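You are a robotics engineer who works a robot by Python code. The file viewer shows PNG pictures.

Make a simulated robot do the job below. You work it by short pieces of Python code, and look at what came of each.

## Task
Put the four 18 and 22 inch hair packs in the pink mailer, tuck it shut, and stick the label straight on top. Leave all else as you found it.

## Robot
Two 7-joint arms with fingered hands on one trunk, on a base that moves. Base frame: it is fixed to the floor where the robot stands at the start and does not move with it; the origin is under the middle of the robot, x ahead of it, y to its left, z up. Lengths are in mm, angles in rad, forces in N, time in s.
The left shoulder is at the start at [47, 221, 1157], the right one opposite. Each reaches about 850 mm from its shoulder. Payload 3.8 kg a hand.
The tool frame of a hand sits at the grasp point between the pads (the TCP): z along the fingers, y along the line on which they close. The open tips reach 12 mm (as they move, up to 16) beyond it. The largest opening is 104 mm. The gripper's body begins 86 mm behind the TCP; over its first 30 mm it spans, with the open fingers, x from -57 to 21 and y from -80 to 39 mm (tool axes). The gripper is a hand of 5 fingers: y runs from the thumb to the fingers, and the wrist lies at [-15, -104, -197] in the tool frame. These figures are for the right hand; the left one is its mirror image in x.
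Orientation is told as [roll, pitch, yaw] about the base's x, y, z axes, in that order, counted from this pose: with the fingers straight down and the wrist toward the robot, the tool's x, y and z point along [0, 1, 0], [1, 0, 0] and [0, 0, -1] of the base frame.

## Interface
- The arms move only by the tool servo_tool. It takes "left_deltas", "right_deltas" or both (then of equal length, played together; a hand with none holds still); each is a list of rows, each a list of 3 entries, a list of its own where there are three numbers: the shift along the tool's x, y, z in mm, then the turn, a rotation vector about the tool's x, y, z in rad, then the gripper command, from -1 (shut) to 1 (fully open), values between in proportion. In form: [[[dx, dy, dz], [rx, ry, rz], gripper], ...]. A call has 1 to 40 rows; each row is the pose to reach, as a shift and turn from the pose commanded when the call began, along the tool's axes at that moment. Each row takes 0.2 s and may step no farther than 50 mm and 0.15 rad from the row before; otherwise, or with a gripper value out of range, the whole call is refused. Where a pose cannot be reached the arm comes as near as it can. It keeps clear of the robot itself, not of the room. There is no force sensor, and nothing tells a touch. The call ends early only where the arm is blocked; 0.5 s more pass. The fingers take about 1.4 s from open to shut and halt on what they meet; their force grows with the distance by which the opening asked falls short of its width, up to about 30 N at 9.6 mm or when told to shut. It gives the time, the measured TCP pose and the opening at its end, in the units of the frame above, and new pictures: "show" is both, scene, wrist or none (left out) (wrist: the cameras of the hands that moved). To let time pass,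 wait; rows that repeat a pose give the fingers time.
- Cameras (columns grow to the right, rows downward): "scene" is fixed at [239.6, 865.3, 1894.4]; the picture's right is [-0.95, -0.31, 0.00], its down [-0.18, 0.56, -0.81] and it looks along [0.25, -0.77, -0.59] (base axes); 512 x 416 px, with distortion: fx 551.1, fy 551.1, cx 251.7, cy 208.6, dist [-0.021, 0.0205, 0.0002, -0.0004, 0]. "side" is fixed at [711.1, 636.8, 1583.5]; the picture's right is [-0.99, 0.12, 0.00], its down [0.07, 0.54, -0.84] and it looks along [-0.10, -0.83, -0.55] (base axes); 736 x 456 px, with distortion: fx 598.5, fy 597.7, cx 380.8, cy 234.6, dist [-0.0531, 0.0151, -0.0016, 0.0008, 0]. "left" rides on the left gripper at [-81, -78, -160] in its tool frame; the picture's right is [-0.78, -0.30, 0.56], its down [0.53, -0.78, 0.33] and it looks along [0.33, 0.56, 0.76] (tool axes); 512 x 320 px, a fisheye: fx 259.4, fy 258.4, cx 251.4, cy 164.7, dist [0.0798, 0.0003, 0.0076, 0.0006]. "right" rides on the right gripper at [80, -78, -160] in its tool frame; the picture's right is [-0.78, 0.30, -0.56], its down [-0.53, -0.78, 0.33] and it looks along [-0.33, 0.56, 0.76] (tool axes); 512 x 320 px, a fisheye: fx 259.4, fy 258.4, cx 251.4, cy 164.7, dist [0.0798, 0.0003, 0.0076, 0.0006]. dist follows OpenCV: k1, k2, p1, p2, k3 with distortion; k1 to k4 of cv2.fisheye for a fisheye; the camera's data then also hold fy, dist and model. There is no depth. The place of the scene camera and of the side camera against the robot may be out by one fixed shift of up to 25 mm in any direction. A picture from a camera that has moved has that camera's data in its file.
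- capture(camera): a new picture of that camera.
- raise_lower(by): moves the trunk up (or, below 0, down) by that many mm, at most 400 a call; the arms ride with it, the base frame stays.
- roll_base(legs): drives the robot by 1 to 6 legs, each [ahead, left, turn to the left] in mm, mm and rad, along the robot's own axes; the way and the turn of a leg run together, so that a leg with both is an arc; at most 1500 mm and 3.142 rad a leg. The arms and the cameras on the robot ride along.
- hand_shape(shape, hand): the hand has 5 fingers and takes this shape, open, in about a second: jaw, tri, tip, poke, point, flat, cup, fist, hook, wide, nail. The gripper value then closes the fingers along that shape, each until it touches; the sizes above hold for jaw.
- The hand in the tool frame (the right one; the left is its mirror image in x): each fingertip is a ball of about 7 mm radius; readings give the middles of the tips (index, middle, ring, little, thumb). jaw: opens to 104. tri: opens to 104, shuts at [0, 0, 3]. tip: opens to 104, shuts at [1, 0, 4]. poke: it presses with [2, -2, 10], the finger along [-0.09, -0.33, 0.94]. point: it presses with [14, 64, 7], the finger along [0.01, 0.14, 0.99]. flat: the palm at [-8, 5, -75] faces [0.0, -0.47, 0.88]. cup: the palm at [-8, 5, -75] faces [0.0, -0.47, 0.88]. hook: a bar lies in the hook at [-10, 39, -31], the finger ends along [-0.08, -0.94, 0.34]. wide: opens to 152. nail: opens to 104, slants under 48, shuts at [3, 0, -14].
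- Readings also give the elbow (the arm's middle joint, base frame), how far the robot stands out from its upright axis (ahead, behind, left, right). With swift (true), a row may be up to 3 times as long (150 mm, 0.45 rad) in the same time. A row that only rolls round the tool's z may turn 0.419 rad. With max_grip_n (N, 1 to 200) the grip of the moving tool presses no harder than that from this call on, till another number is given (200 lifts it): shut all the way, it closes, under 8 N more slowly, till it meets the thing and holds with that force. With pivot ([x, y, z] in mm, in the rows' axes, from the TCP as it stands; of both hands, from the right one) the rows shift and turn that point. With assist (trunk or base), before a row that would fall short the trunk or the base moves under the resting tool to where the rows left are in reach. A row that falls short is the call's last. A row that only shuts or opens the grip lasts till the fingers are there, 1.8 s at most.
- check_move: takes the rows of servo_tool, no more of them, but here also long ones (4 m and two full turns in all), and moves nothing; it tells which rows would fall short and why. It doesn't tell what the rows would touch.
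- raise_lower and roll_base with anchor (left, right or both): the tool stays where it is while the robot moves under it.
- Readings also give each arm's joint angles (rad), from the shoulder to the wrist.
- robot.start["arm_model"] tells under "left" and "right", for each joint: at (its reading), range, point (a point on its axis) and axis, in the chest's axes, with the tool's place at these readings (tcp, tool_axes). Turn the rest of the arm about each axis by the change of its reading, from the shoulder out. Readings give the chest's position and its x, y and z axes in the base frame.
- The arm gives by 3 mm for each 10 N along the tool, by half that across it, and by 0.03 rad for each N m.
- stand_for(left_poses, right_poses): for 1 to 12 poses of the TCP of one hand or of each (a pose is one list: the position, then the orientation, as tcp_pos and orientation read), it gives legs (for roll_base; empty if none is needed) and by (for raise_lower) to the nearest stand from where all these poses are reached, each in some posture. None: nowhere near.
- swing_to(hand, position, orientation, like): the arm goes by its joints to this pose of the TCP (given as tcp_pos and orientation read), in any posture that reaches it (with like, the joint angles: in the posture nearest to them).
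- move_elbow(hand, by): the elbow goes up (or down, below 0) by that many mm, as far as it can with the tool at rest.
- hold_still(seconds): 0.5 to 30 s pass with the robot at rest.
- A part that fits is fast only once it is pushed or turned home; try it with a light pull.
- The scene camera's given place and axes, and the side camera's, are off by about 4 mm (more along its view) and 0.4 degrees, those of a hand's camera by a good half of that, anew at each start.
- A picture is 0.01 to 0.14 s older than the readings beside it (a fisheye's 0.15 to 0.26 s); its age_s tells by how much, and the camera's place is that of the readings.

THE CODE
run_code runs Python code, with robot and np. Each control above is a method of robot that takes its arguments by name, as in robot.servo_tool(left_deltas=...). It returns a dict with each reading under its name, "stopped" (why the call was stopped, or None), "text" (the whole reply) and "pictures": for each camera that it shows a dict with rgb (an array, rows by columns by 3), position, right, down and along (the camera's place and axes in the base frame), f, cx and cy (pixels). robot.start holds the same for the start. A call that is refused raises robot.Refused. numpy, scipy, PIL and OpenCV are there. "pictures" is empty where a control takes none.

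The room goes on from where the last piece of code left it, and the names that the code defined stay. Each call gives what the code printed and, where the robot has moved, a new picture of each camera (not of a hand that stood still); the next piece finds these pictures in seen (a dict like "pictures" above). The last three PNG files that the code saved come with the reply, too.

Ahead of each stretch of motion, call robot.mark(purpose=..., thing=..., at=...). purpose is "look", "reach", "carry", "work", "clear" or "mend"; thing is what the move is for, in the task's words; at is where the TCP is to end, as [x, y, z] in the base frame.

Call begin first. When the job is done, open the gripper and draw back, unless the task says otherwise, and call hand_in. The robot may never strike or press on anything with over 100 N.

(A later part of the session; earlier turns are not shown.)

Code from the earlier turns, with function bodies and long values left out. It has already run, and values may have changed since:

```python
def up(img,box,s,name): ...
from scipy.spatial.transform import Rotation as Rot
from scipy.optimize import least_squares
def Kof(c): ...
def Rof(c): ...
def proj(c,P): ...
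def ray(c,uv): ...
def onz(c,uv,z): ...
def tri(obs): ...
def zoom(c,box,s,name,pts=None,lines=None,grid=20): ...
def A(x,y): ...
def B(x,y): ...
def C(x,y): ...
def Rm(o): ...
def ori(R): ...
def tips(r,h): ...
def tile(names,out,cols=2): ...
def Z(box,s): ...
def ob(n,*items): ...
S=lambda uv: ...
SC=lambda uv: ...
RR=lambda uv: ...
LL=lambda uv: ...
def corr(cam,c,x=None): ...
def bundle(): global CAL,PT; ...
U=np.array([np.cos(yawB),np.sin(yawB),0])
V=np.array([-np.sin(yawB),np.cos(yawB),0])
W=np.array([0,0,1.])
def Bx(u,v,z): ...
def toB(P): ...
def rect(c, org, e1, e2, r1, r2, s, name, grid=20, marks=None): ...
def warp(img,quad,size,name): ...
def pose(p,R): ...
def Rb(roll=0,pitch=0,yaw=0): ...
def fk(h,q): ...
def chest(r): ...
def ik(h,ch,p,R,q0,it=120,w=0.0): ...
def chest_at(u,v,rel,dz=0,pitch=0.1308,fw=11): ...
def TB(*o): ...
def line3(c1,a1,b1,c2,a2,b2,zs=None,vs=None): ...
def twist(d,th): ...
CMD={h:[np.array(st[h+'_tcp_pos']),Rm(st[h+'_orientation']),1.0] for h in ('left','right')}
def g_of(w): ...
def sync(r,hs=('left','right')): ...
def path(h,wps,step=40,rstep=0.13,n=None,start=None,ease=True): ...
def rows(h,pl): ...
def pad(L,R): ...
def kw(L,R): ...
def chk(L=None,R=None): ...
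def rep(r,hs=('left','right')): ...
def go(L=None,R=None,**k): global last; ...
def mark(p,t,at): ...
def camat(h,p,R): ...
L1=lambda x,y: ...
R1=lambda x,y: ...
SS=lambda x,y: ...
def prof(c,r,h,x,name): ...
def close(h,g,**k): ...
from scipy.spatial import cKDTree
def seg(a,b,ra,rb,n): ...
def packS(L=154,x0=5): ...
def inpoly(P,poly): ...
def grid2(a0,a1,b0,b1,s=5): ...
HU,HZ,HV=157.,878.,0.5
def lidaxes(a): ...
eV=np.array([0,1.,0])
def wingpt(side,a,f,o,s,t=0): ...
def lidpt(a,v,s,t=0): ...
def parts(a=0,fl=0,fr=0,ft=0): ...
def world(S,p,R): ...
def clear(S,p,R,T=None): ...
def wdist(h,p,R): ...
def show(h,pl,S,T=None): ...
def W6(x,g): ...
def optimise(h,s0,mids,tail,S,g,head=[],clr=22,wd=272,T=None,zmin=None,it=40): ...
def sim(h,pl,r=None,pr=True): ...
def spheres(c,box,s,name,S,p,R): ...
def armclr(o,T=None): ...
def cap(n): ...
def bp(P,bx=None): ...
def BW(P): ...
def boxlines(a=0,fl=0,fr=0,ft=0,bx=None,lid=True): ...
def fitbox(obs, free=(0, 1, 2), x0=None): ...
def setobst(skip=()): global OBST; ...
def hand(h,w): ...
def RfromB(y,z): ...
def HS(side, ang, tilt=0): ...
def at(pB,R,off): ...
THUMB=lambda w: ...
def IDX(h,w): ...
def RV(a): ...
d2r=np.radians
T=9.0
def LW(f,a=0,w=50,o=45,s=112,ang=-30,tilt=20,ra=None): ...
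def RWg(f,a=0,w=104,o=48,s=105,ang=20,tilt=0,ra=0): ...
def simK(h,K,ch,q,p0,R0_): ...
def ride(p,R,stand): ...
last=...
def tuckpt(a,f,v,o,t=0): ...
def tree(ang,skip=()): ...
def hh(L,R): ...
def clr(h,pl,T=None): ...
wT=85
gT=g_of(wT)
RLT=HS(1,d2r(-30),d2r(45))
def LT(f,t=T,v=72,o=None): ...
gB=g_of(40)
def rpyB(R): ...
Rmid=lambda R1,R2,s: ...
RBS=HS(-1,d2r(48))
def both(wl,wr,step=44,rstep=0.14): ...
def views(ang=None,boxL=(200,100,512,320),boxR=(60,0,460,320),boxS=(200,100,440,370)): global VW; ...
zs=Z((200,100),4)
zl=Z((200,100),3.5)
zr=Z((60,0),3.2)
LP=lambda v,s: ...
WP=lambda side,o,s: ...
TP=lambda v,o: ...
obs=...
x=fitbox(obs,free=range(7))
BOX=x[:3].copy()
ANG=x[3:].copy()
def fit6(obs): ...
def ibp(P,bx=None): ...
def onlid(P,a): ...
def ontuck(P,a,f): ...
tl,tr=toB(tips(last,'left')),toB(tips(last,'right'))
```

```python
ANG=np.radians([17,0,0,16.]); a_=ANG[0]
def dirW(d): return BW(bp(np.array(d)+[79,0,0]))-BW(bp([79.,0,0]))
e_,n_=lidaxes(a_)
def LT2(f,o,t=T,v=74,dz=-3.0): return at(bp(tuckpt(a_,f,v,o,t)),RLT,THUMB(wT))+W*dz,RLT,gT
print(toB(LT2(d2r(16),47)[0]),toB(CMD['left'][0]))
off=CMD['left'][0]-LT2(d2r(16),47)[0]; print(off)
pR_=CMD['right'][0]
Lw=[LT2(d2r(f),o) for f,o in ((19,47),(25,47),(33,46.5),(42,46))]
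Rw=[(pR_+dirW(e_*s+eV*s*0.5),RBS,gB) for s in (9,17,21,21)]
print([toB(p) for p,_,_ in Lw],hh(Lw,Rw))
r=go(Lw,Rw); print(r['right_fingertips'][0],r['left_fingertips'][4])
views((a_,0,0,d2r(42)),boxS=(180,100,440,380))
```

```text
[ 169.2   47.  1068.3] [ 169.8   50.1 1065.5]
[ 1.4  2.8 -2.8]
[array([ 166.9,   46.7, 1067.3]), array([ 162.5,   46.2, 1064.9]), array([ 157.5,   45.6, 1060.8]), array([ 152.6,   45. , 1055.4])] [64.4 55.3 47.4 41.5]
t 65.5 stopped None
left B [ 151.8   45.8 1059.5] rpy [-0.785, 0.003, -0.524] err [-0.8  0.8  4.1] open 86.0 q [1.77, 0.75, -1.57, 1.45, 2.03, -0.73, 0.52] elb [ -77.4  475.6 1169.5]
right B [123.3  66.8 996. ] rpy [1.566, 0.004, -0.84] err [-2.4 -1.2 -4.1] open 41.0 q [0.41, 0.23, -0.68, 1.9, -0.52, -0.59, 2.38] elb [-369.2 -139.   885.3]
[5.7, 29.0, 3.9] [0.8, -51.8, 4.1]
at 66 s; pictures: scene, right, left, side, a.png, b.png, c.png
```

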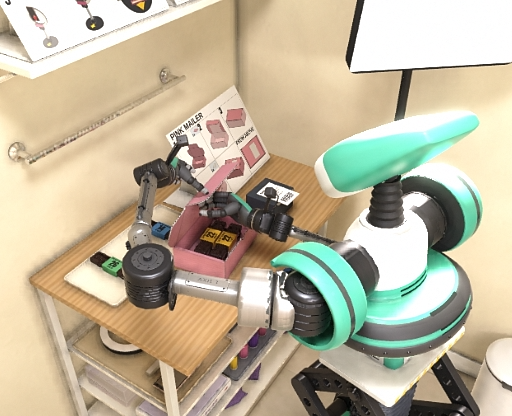

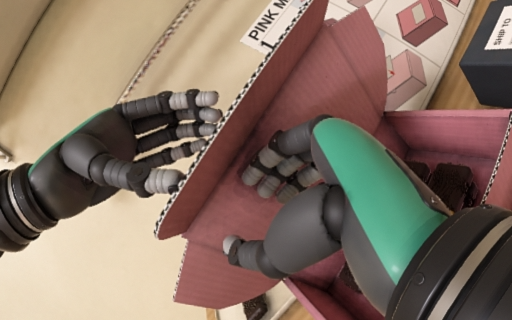

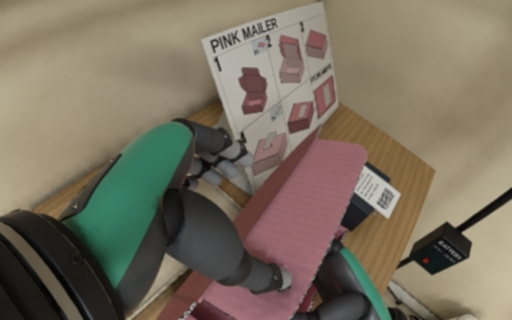

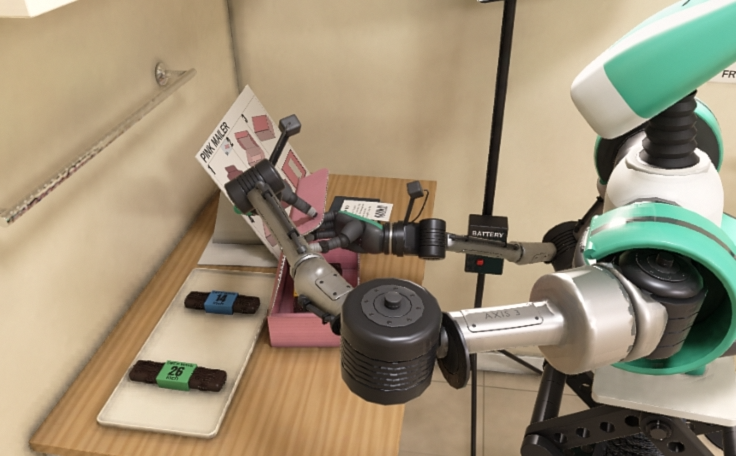

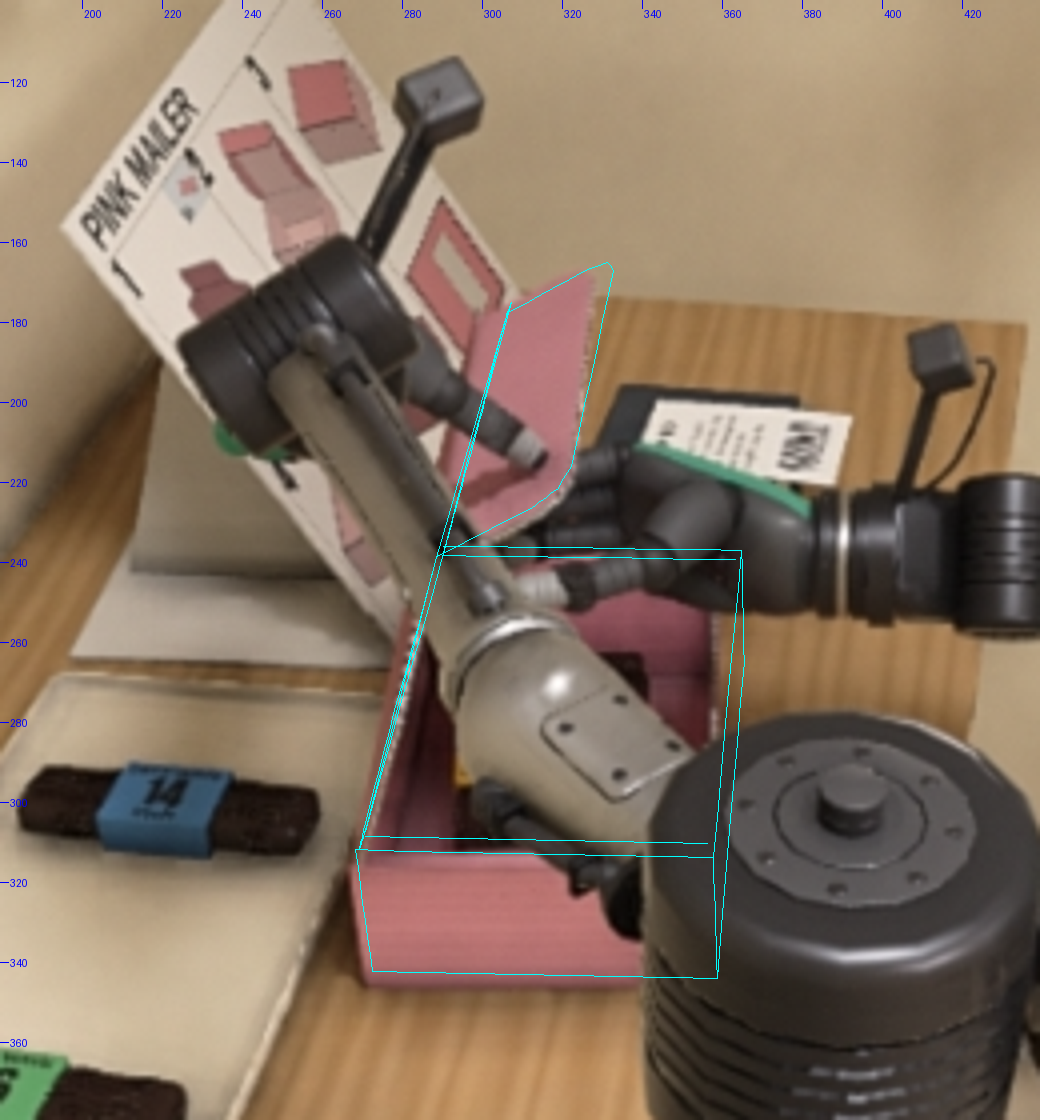

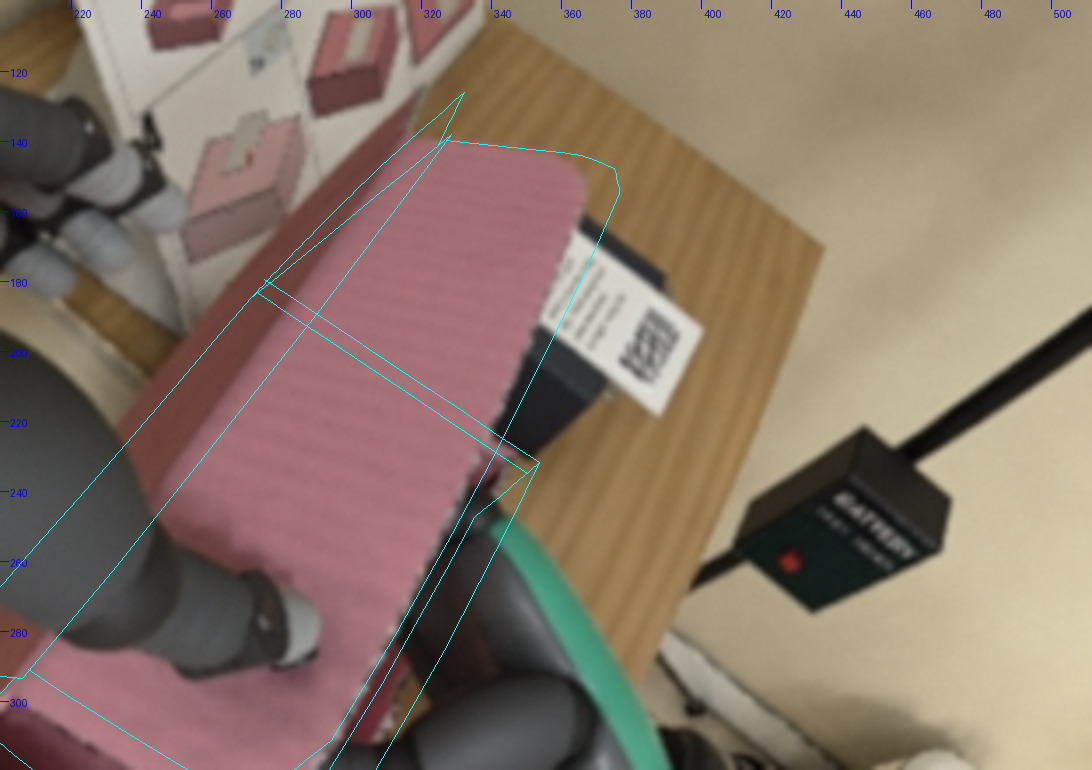

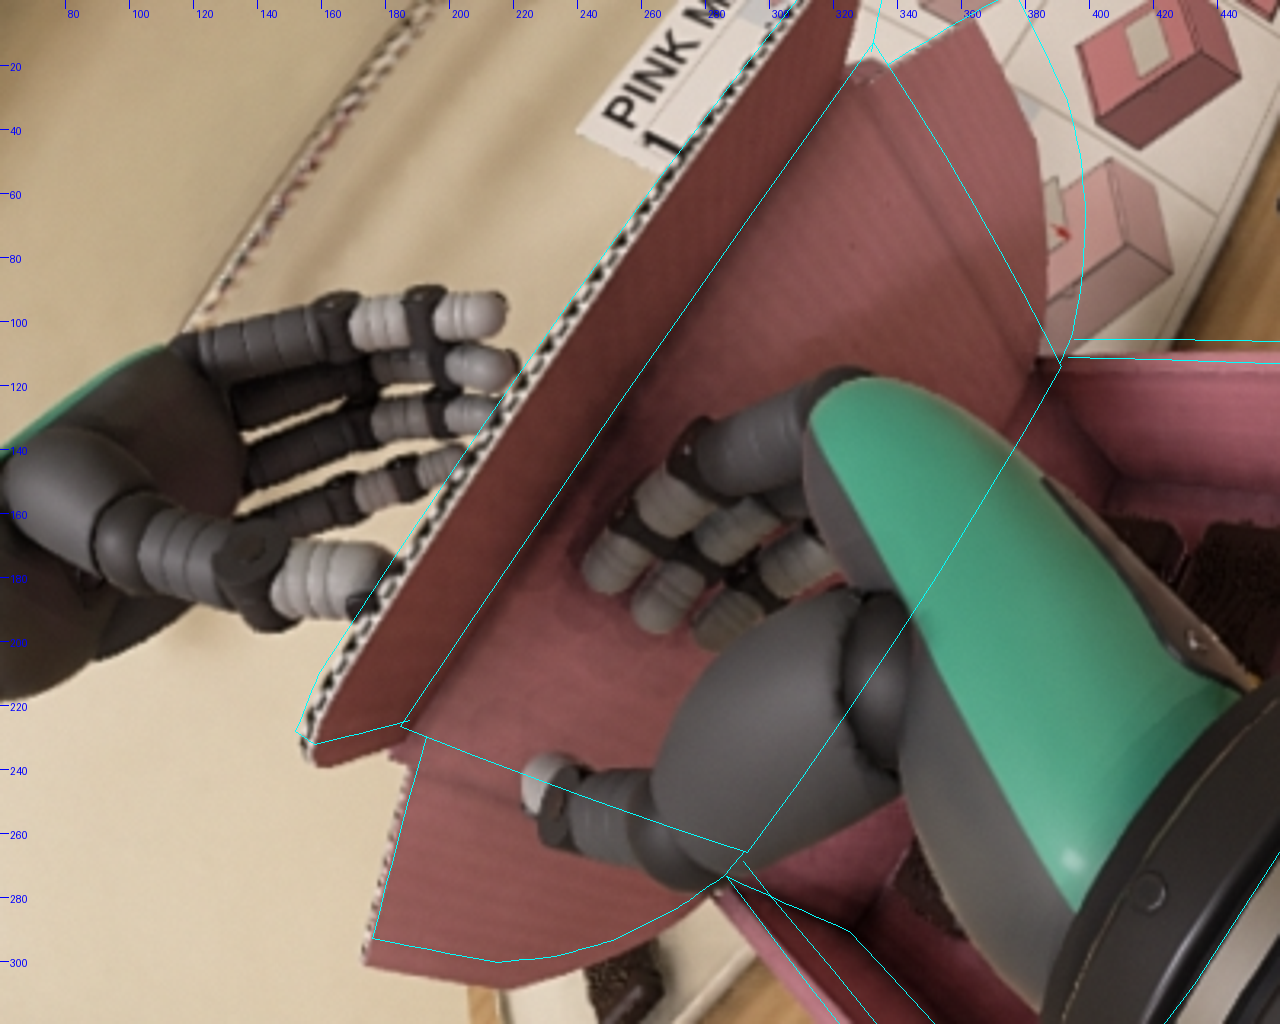

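```python
zs=Z((180,100),4)
def fitc(obs,cons,free=range(7)):
    x=np.r_[BOX,ANG].astype(float); free=list(free); scl=np.array([1,1,.01,.01,.01,.01,.01])
    def f(y):
        x[free]=y*scl[free]; return np.r_[np.concatenate([proj(c,BW(bp(fn(x) if callable(fn) else fn,x[:3])))[0]-uv for c,uv,fn in obs]),[k(x) for k in cons]]
    s=least_squares(f,x[free]/scl[free],loss='soft_l1'); f(s.x); print('fit',np.round(x[:2],1),'deg',np.round(np.degrees(x[2:]),1),'res',np.round(s.fun,1)); return x
obs=[(VW['side'],zs(364,987),(159,123.5,805)),(VW['side'],zs(349,868),(159,123.5,878)),
(VW['right'],zr(1036,366),LP(-110.5,0)),(VW['right'],zr(1118,490),(155.5,-114.5,808)),(VW['right'],zr(392,748),LP(108,153.8)),(VW['right'],zr(846,66),LP(-108,153.8)),
(VW['right'],zr(364,964),WP(1,65,124)),(VW['right'],zr(972,16),WP(-1,65,124)),(VW['right'],zr(712,890),(159,123.5,878)),
(VW['left'],zl(420,88),WP(-1,65,124)),(VW['left'],zl(412,137),LP(-108,153.8)),(VW['left'],zl(578,168),TP(-102,60)),(VW['side'],zs(590,272),TP(-102,60)),(VW['right'],zr(308,756),TP(102,60))]
x=fitc(obs,[]); BOX=x[:3].copy(); ANG=x[3:].copy(); fit6(obs)
tl,tr=toB(tips(last,'left')),toB(tips(last,'right')); print(onlid(tr[0],ANG[0]),ontuck(tl[4],ANG[0],ANG[3]))
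zoom(VW['scene'],(140,140,300,300),7,'a.png',lines=boxlines(*ANG))
```

```text
fit [47.1  0.2] deg [ 9.6 18.1  0.4 -2.1 44. ] res [ 0.5 -0.7 -0.1 -1.3 -2.6  5.4  0.5 -5.3  2.5 -1.6 -0.8  4.5  0.2 -0.1  0.1  1.  -0.2  0.7  1.4 -2.1  0.3 -0.2  1.3  0.6 -0.1  0.5 -0.5  0.1]
[47.4  0.6] [ 9.5 15.8  1.2 -2.6 45.3] dz -0.3865591087035558 tilt [ 0.4 -1.6] [ 0.1 -0.8  0.7 -1.5 -1.4  5.4  0.6 -5.1  1.8 -2.3 -0.8  4.  -0.2  0.1  0.2  0.6  0.1  1.2  1.8 -2.2  0.7 -0.3  1.7  1.   0.3  0.6 -0.7 -0.1]
[ 43.2 133.2  -9.8] [71.5 49.1 10.2]
at 66 s; pictures: a.png
```

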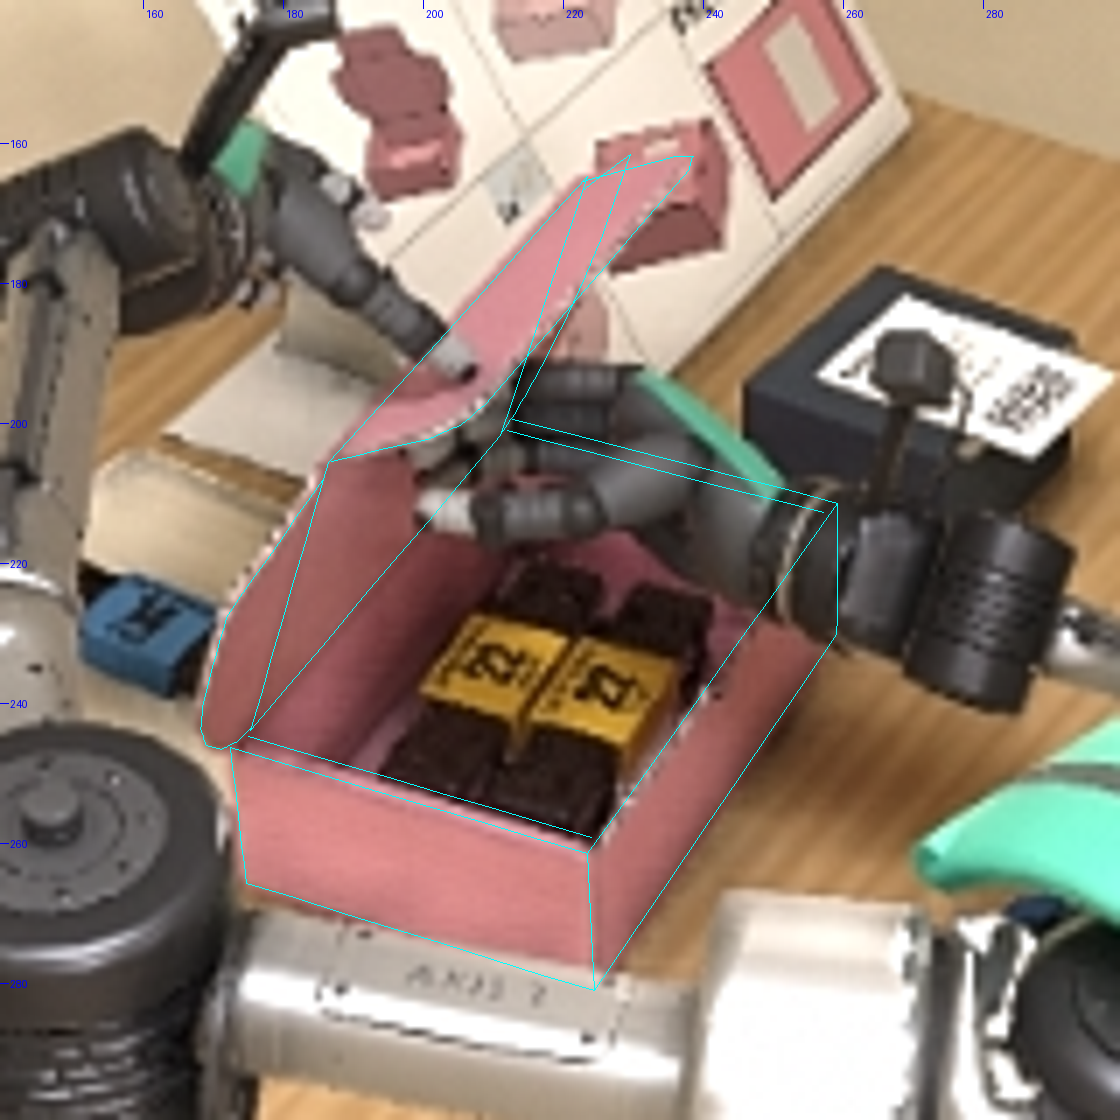

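```python
a_=ANG[0]; e_,n_=lidaxes(a_); setobst()
def RBX(): return Rot.from_euler('z',BOX[2]).as_matrix()
def RV(a): return Rot.from_rotvec(-dirW(eV)*a).as_matrix()
def LT3(f,o,rot,t=T,v=72,dz=-3.0):
    R=RV(d2r(rot))@RLT; return at(bp(tuckpt(a_,d2r(f),v,o,t)),R,THUMB(wT)+[0.8,-1.5,1.2])+W*dz,R,gT
print(toB(LT3(44,49,0)[0]),toB(CMD['left'][0]))
spec=[(52,48.5,2),(62,47.5,6),(72,46.5,10),(84,45.5,15),(96,44.5,20),(106,44,24),(113,43.5,26)]
Lw=[LT3(*s) for s in spec]
pR_=CMD['right'][0]
Rw=[(pR_+dirW(n_*dn-e_*ds-eV*dv),RBS,gB) for dn,ds,dv in ((2,0,0),(6,4,0),(13,18,8),(20,36,25),(25,48,45),(28,52,60),(28,52,66))]
for (f,_,_),(p,R,g),(p2,R2,g2) in zip(spec,Lw,Rw):
    Tt=tree((a_,0,0,d2r(f))); d=clear(hand('left',wT),p,R,Tt); d2=clear(hand('right',40),p2,R2,tree((a_,0,0,d2r(f+5)),skip=('lid',)))
    print(f,d[32:39],np.r_[d[:32],d[39:]].min().round(1),'R',d2.min().round(1),hand('right',40)[d2.argmin()])
print(hh(Lw,Rw)); chk(Lw,Rw)
```

```text
[ 150.7   46.4 1055.4] [ 152.6   45.  1055.4]
52 [-0.3  9.  18.6 27.4 36.1 44.9 57.9] 34.2 R 10.6 [ 6. 27.  4.  7.]
62 [-0.6  8.6 18.1 26.5 34.9 43.4 55.6] 29.9 R 15.5 [  6.   39.6 -36.    9.5]
72 [-0.8  8.3 17.4 25.4 33.4 41.4 52.6] 26.1 R 21.5 [  6.   30.5 -64.   10.5]
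84 [-0.9  7.6 16.4 23.7 31.1 38.5 47.6] 22.7 R 24.6 [-38.4   3.8 -96.5  18.2]
96 [-0.9  7.1 15.3 21.8 28.4 35.1 42.2] 20.7 R 11.6 [-38.4   3.8 -96.5  18.2]
106 [-0.7  6.7 14.2 19.9 25.8 31.2 37.7] 19.9 R 6.9 [-38.4   3.8 -96.5  18.2]
113 [-0.6  6.1 13.  18.2 23.3 27.6 33.9] 20.3 R 6.9 [-38.4   3.8 -96.5  18.2]
[35.6 32.9 37.9 47.1 56.2 61.2 61. ]
every row is in reach
left fingertips at the last pose, as now bent (base frame): [[774.0, -289.0, 1038.0], [787.0, -280.0, 1030.0], [801.0, -270.0, 1026.0], [813.0, -254.0, 1032.0], [715.0, -213.0, 1001.0]]
right fingertips at the last pose, as now bent (base frame): [[736.0, -311.0, 949.0], [735.0, -309.0, 932.0], [732.0, -311.0, 916.0], [721.0, -318.0, 900.0], [709.0, -260.0, 943.0]]
at 66 s; pictures: scene, side
```

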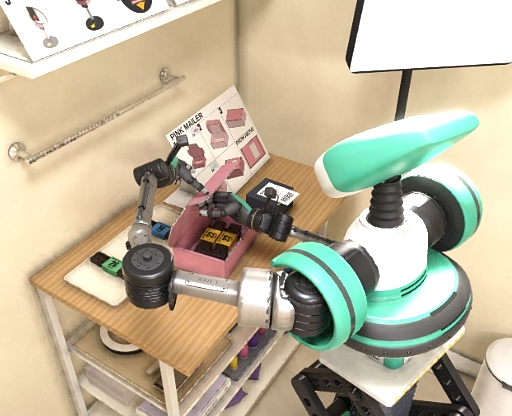

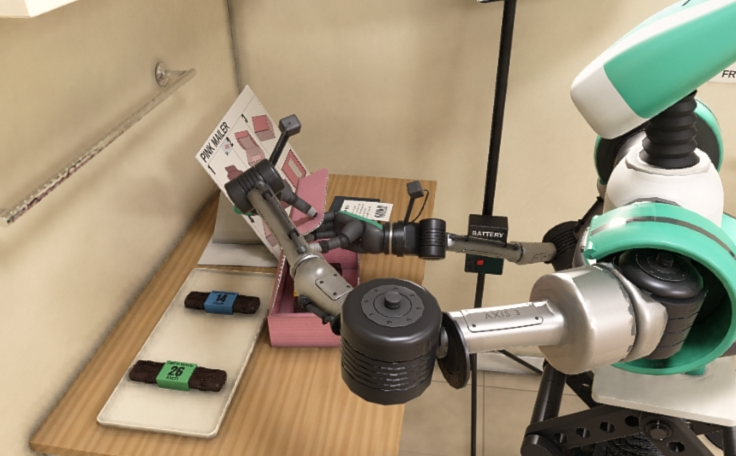

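```python
Rw=[(pR_+dirW(n_*dn-e_*ds-eV*dv),RBS,gB) for dn,ds,dv in ((2,0,0),(6,4,0),(12,17,8),(18,33,25),(22,43,45),(23,46,60),(23,46,66))]
cc=[clear(hand('right',40),p2,R2,tree((a_,0,0,d2r(f+5)),skip=('lid',))).min() for (f,_,_),(p2,R2,g2) in zip(spec,Rw)]; print(np.array(cc))
if min(cc)>7:
    mark('work','tuck flap of the pink mailer',Lw[-1][0])
    r=go(Lw,Rw); print(r['right_fingertips'][0],r['left_fingertips'][4])
    views((a_,0,0,d2r(113)),boxS=(180,100,440,380)); zoom(VW['scene'],(140,140,300,300),7,'a.png',lines=boxlines(a_,0,0,d2r(113)))
```

```text
[10.6 15.5 20.3 24.  17.3 14.2 11.3]
t 68.2 stopped None
left B [ 141.3   44.  1025.1] rpy [-0.483, -0.335, -0.577] err [-4.3 -1.6  4.8] open 85.7 q [1.86, 0.84, -1.78, 1.75, 1.35, -0.4, 0.87] elb [ -92.5  498.8 1181.5]
right B [128.1  -0.1 950.9] rpy [1.574, 0.0, -0.839] err [-1.2 -1.8  1.7] open 39.9 q [0.35, 0.34, -0.58, 1.82, -0.55, -0.38, 2.5] elb [-390.8 -170.1  888.1]
[5.6, 27.1, 3.7] [3.1, -49.4, 3.3]
at 68 s; pictures: scene, right, left, side, b.png, c.png, a.png
```

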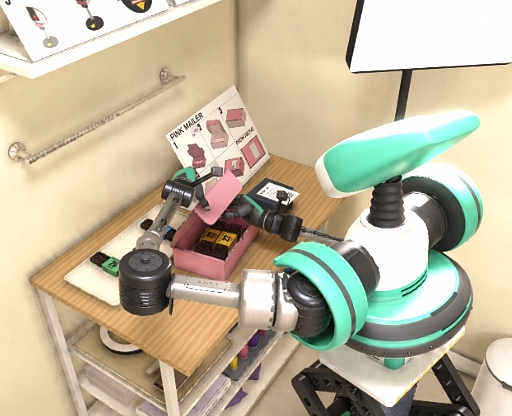

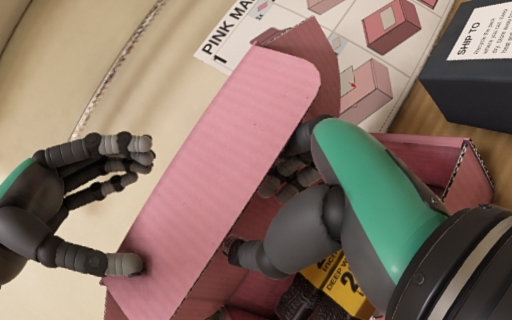

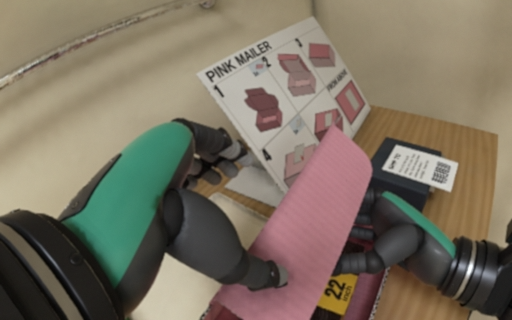

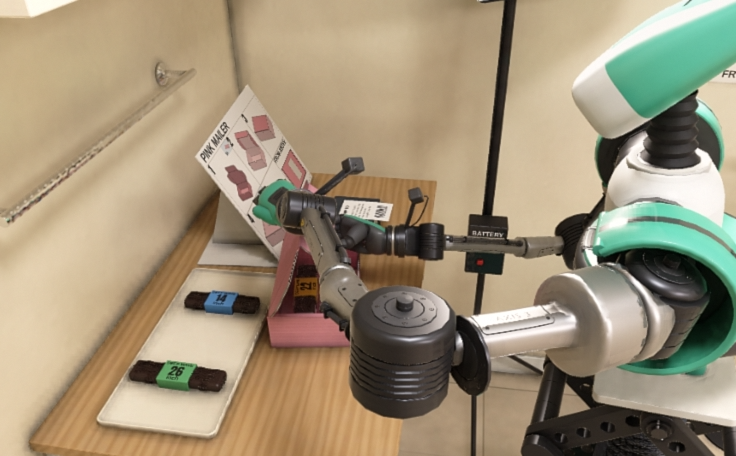

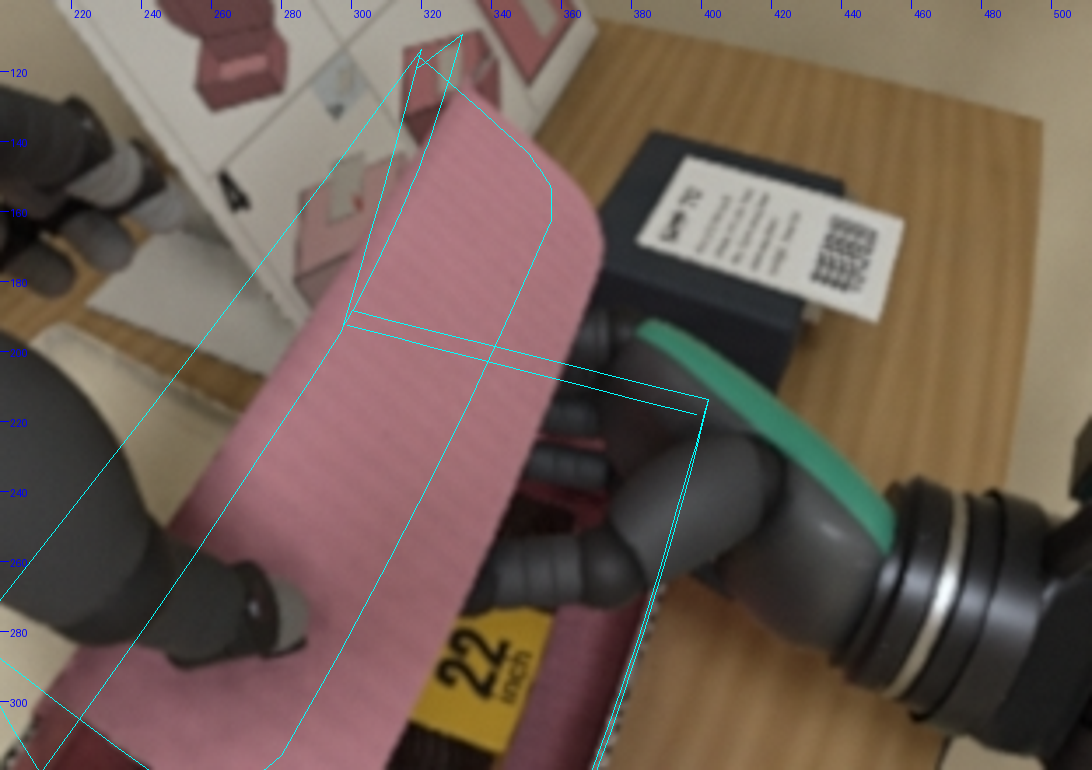

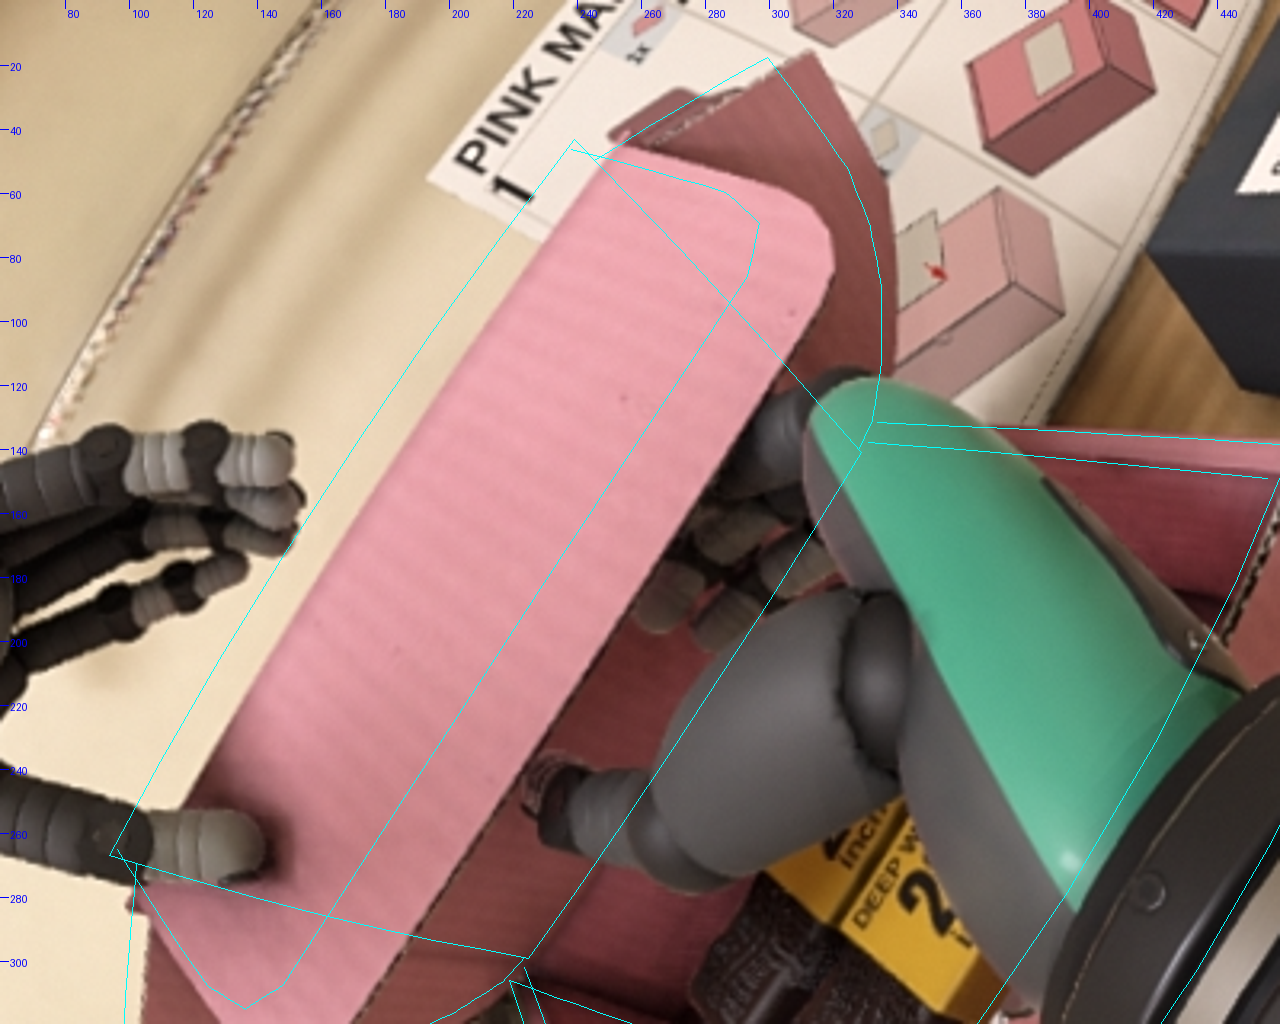

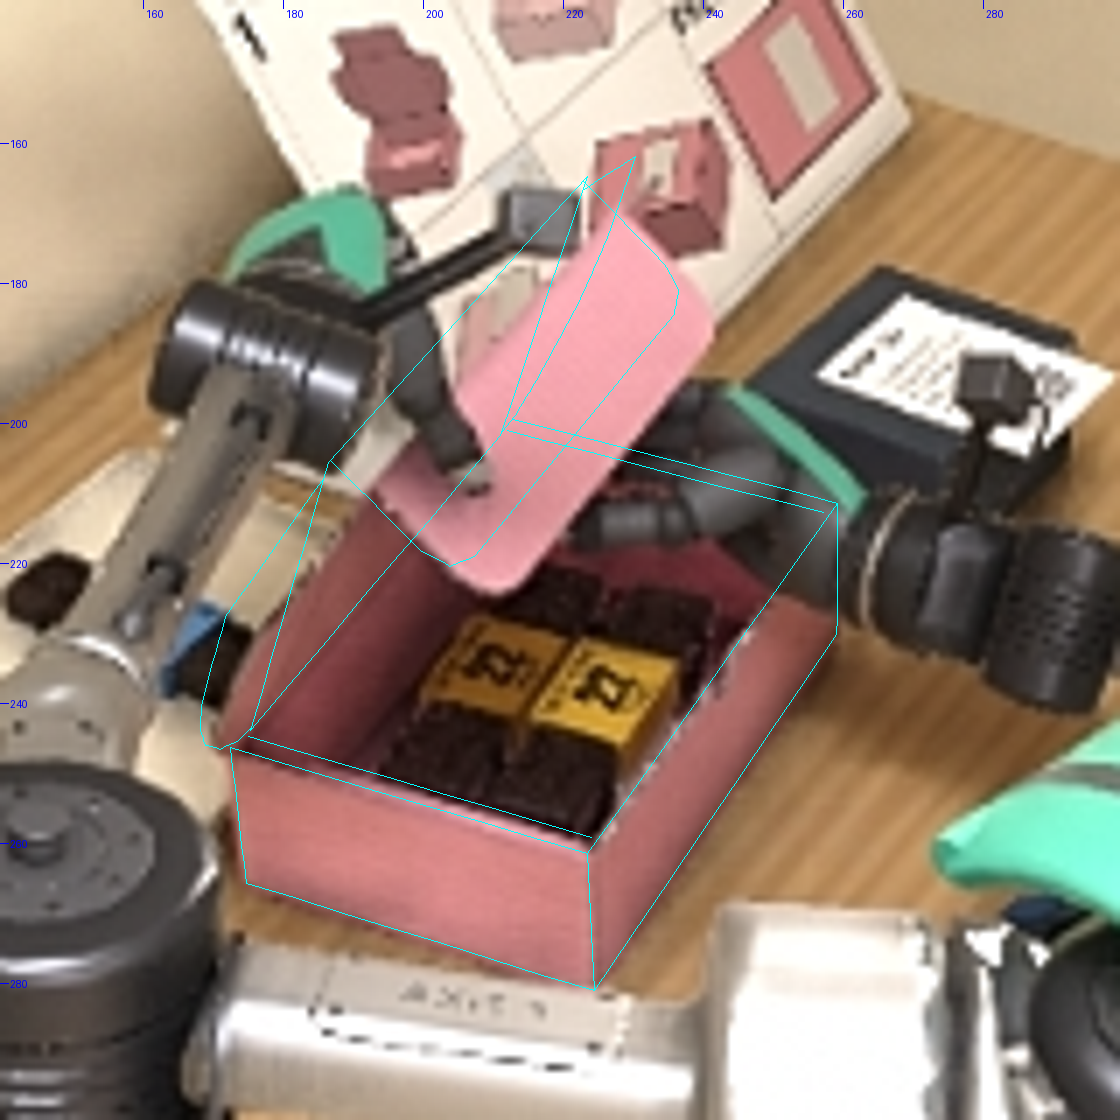

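```python
zc=Z((140,140),7)
obs=[(VW['right'],zr(812,48),WP(-1,65,124)),(VW['right'],zr(622,146),LP(-108,153.8)),(VW['right'],zr(824,222),TP(-102,60)),(VW['left'],zl(458,86),LP(-108,153.8)),(VW['left'],zl(598,212),TP(-102,60)),
(VW['scene'],zc(712,322),TP(-102,60)),(VW['scene'],zc(497,594),TP(102,60)),(VW['scene'],zc(376,476),LP(108,153.8)),(VW['right'],zr(130,900),LP(110.5,153.8))]
x=fitc(obs,[],free=(3,5,6)); ANG=x[3:].copy(); ANG[1]=0
tl,tr=toB(tips(last,'left')),toB(tips(last,'right')); print(onlid(tr[0],ANG[0]),ontuck(tl[4],ANG[0],ANG[3]))
zoom(VW['scene'],(140,140,300,300),7,'a.png',lines=boxlines(*ANG));zoom(VW['right'],(60,0,512,320),3,'b.png',lines=boxlines(*ANG))
```

```text
fit [47.1  0.2] deg [  9.6  25.    0.4   2.3 105.2] res [ 0.   1.3 -2.7  0.  -0.7  2.2  3.6 -1.6  1.5  0.2  0.7 -1.3 -0.4 -0.7 -0.4  1.5 -2.4  1.1]
[-22.   95.9 -19.8] [71.7 25.7  5.2]
at 68 s; pictures: a.png, b.png
```

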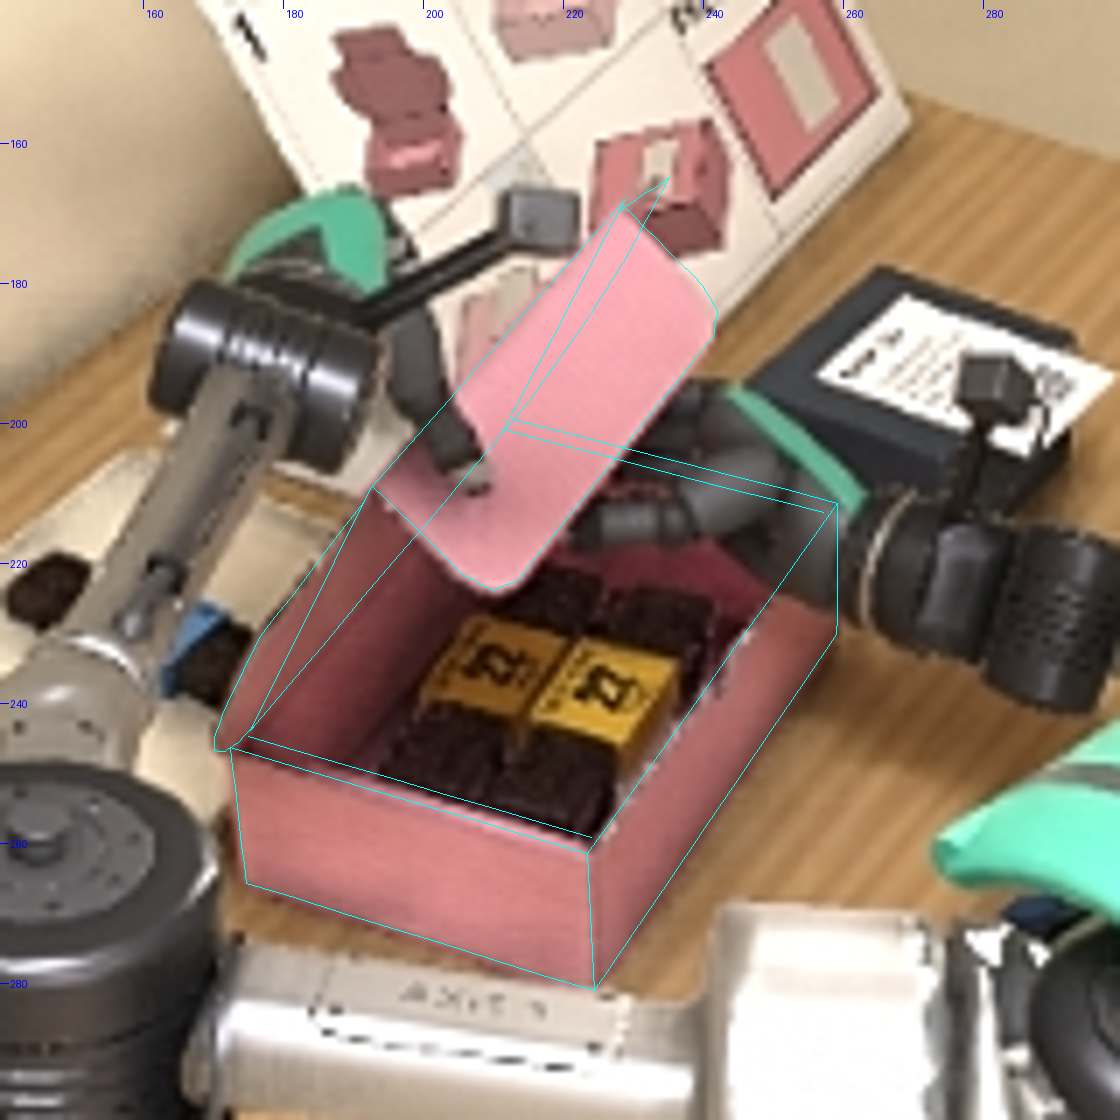

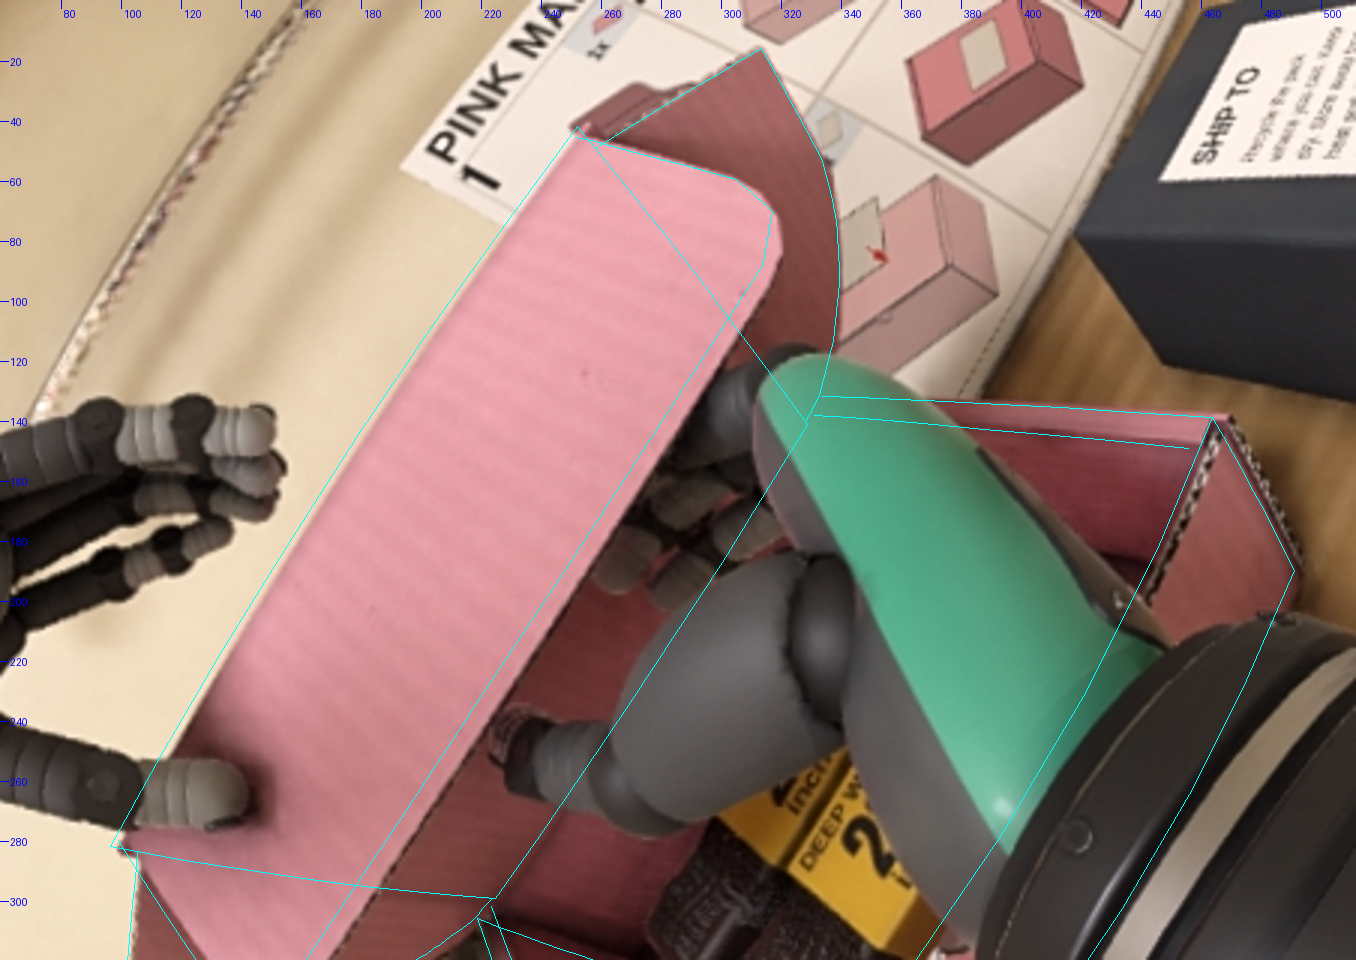

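```python
def HSb(side,ang,tilt=0,rot=0): return RV(d2r(rot))@RBX()@HS(side,d2r(ang),d2r(tilt))
def DIPoff(h,w): return np.array([-6 if h=='left' else 6,w/2+7+9-12*(w-45)/59,-13])
w60=60; g60=g_of(60)
def prepose(h,a=10,o=100,t=-25,ang=70,s=100):
    side=1 if h=='left' else -1; R=HSb(side,ang,0,8); return at(bp(wingpt(side,d2r(a),0,o,s,t)),R,IDX(h,w60)),R,g60
states=[(d2r(25),0,0,d2r(104)),(d2r(15),0,0,d2r(90)),(d2r(5),0,0,d2r(78))]
TU=cKDTree(bp(np.vstack([np.vstack(list(parts(*s).values())) for s in states])))
PL,PR=prepose('left',t=-12),prepose('right',t=-12)
print(toB(PL[0]),toB(PR[0]),clr('left',[PL],TU),clr('right',[PR],TU))
p0,R_0=CMD['left'][:2]; p1,R_1=CMD['right'][:2]
wl=[(p0+W*42+V*12-U*3,R_0,gT),(p0+W*62+V*120-U*5,Rmid(R_0,PL[1],.22),g_of(72)),(Bx(125,225,1035),Rmid(R_0,PL[1],.7),g60),PL]
wr=[(p1-U*22-V*25,R_1,gB),(Bx(98,-95,948),Rmid(R_1,PR[1],.45),g_of(48)),(Bx(135,-170,960),Rmid(R_1,PR[1],.9),g60),PR]
La,Ra=both(wl,wr); print(len(La))
print(clr('left',La,TU)); print(clr('left',La,tree(states[0]))); print(clr('right',Ra,TU)); print(hh(La,Ra))
o=sim('left',La,pr=False); print(armclr(o,TU),np.round(o[-1][0],2).tolist(),[round(x[1]) for x in o],np.array([x[2][3] for x in o[-3:]])); o2=sim('right',Ra,pr=False); print(np.round(o2[-1][0],2).tolist(),o2[-1][2][3])
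print(min(world(hand('right',60),p,R)[:,2].__sub__(hand('right',60)[:,3]).min() for p,R,g in Ra))
chk(La,Ra)
```

```text
[129.5 181.3 966.2] [ 189.  -168.7  966.2] [3.9] [3.9]
17
[ 0.1  4.9 20.6 42.2 56.7 59.4 58.5 54.8 50.3 44.9 38.5 30.8 19.9  5.2 -1.8  2.1  3.9]
[10.6 28.8 36.9 52.  58.9 59.4 58.5 54.8 50.3 44.9 38.5 30.8 19.9  5.2 -1.8  2.1  3.9]
[ 9.7 10.  10.6 11.  11.9 13.2 16.2 22.1 24.2 21.3 17.8 19.2 24.1 25.  24.7 10.3  3.9]
[ 78.9 123.  160.4 193.6 220.  239.6 257.8 274.5 289.1 301.8 312.1 319.3 318.1 297.4 257.9 216.9 198.3]
[144.9 181.5 201.5 212.5 218.9 220.1 220.3 219.2 217.2 213.9 209.3 203.1 182.2 152.3 121.8  94.9  85.7] [0.36, 0.25, -0.75, 1.8, -1.34, -1.48, 2.98] [0, 0, 0, 0, 0, 0, 0, 0, 0, 0, 0, 0, 0, 0, 0, 0, 0] [[-183.8  489.1  949.5]
 [-218.2  432.6  902.4]
 [-252.4  391.8  879.7]]
[0.44, 0.2, -0.2, 1.48, -0.71, -0.08, 2.56] [-356.6 -146.2  890.2]
867.8892043149945
every row is in reach
left fingertips at the last pose, as now bent (base frame): [[793.0, -70.0, 977.0], [795.0, -71.0, 960.0], [794.0, -68.0, 942.0], [783.0, -63.0, 925.0], [751.0, -159.0, 963.0]]
right fingertips at the last pose, as now bent (base frame): [[744.0, -492.0, 975.0], [746.0, -492.0, 958.0], [745.0, -494.0, 942.0], [736.0, -498.0, 925.0], [730.0, -439.0, 967.0]]
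at 68 s; pictures: scene, side
```

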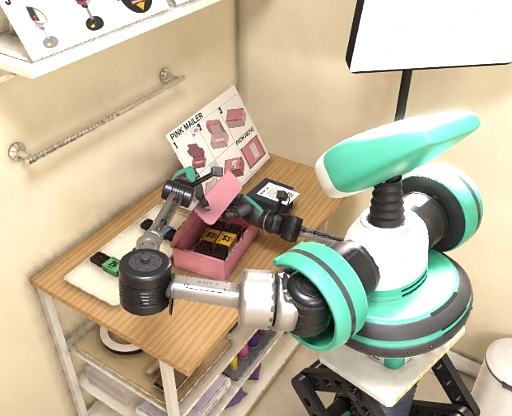

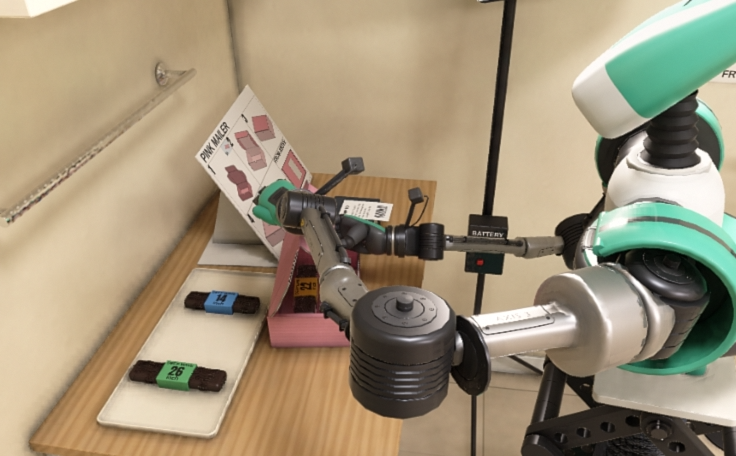

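```python
g=grid2(45,157,-325,-192); blk=np.vstack([np.c_[g,np.full(len(g),z)] for z in (876,860,840,820)]); g=grid2(16,131,-289,-211); blk=np.vstack([blk,np.c_[g,np.full(len(g),877)]])
g=grid2(0,1,0,1,0.03); c0=np.array([235,-100,812.]); card=c0+g[:,:1]*np.array([31,-412,0])+g[:,1:]*np.array([149,6,252.])
g=grid2(-75,500,-550,412,10); table=np.c_[g,np.full(len(g),805.)]
ENV=cKDTree(np.vstack([blk,card,table]))
def prepose(h,a=10,o=100,t=-45,ang=70,s=100):
    side=1 if h=='left' else -1; R=HSb(side,ang,0,0); return at(bp(wingpt(side,d2r(a),0,o,s,t)),R,IDX(h,w60)),R,g60
PL,PR=prepose('left',t=-38,o=108),prepose('right',t=-38,o=104)
ch=chest(last); q0=np.array(last['left_joint angles'])
for seed in ([1.2,0.8,-1.4,1.8,1.8,1.4,-0.2],[0.6,0.6,-0.9,1.8,1.8,1.4,-0.2],[0.3,0.6,-0.4,1.8,1.8,1.4,-0.2]):
    q,e,pts=ik('left',ch,PL[0],PL[1],seed); print(np.round(q,2).tolist(),round(e),toB(pts[3]),toB(pts[5]))
    for f,ang in ((0,70),(50,70),(100,48)):
        R=HSb(1,ang); p=at(bp(wingpt(1,d2r(10),d2r(f),58,100,10)),R,IDX('left',60)); q,e,pts=ik('left',ch,p,R,q); print('   ',f,np.round(q,2).tolist(),round(e),toB(pts[3]),toB(pts[5]))
    R=HSb(1,15,40); p=at(bp(wingpt(1,d2r(55),d2r(94),42,118,9)),R,IDX('left',60))
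    for pp_,RR_,_ in path('left',[(p,R,1)],start=[at(bp(wingpt(1,d2r(10),d2r(100),58,100,10)),HSb(1,48),IDX('left',60)),HSb(1,48),1]): q,e,pts=ik('left',ch,pp_,RR_,q)
    print('   a55',np.round(q,2).tolist(),round(e),toB(pts[3]),toB(pts[5]))
```

```text
[0.73, 0.53, -1.21, 1.95, 2.29, 1.93, -0.09] 0 [-164.6  442.2  941.9] [-110.8  117.4  948.8]
    0 [0.84, 0.38, -1.17, 1.7, 2.34, 1.83, -0.09] 0 [-142.9  393.6  948.8] [-55.9  76.1 957.2]
    50 [0.8, 0.33, -1.23, 1.75, 2.27, 1.93, -0.11] 0 [-152.9  380.2  937.6] [-100.3   55.3  948.9]
    100 [0.78, 0.49, -1.31, 1.95, 2.32, 1.65, -0.07] 0 [-156.2  427.   944.1] [-135.1   98.3  945.2]
   a55 [-0.18, -0.38, -0.27, 2.34, 2.84, 1.05, -2.25] 3 [-429.9  261.   890.9] [-134.5  201.1 1023.7]
[0.4, 0.35, -0.86, 1.95, 1.99, 1.67, -0.27] 0 [-238.9  414.7  888.4] [-110.8  117.4  948.9]
    0 [0.56, 0.21, -0.84, 1.7, 2.03, 1.6, -0.26] 0 [-204.7  364.2  899.5] [-55.9  76.2 957.2]
    50 [0.51, 0.17, -0.92, 1.75, 1.95, 1.68, -0.26] 0 [-222.   355.6  890.5] [-100.3   55.3  948.9]
    100 [0.45, 0.35, -0.98, 1.95, 2.08, 1.4, -0.25] 0 [-229.7  409.1  891.3] [-135.1   98.3  945.2]
   a55 [-0.18, -0.38, -0.27, 2.34, 2.84, 1.05, -2.25] 3 [-429.9  261.   890.9] [-134.5  201.1 1023.7]
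[0.26, 0.21, -0.71, 1.95, 1.85, 1.5, -0.33] 0 [-282.2  387.4  870.5] [-110.8  117.4  948.9]
    0 [0.44, 0.08, -0.69, 1.7, 1.88, 1.45, -0.32] 0 [-240.2  338.9  883.3] [-55.9  76.2 957.2]
    50 [0.38, 0.05, -0.77, 1.75, 1.8, 1.53, -0.31] 0 [-261.7  332.9  876.1] [-100.3   55.3  948.9]
    100 [0.29, 0.23, -0.83, 1.95, 1.97, 1.25, -0.33] 0 [-273.8  388.1  872.7] [-135.1   98.3  945.2]
   a55 [-0.18, -0.38, -0.27, 2.34, 2.84, 1.05, -2.25] 3 [-429.9  261.   890.9] [-134.5  201.1 1023.7]
at 68 s; pictures: none, as the robot has not moved
```

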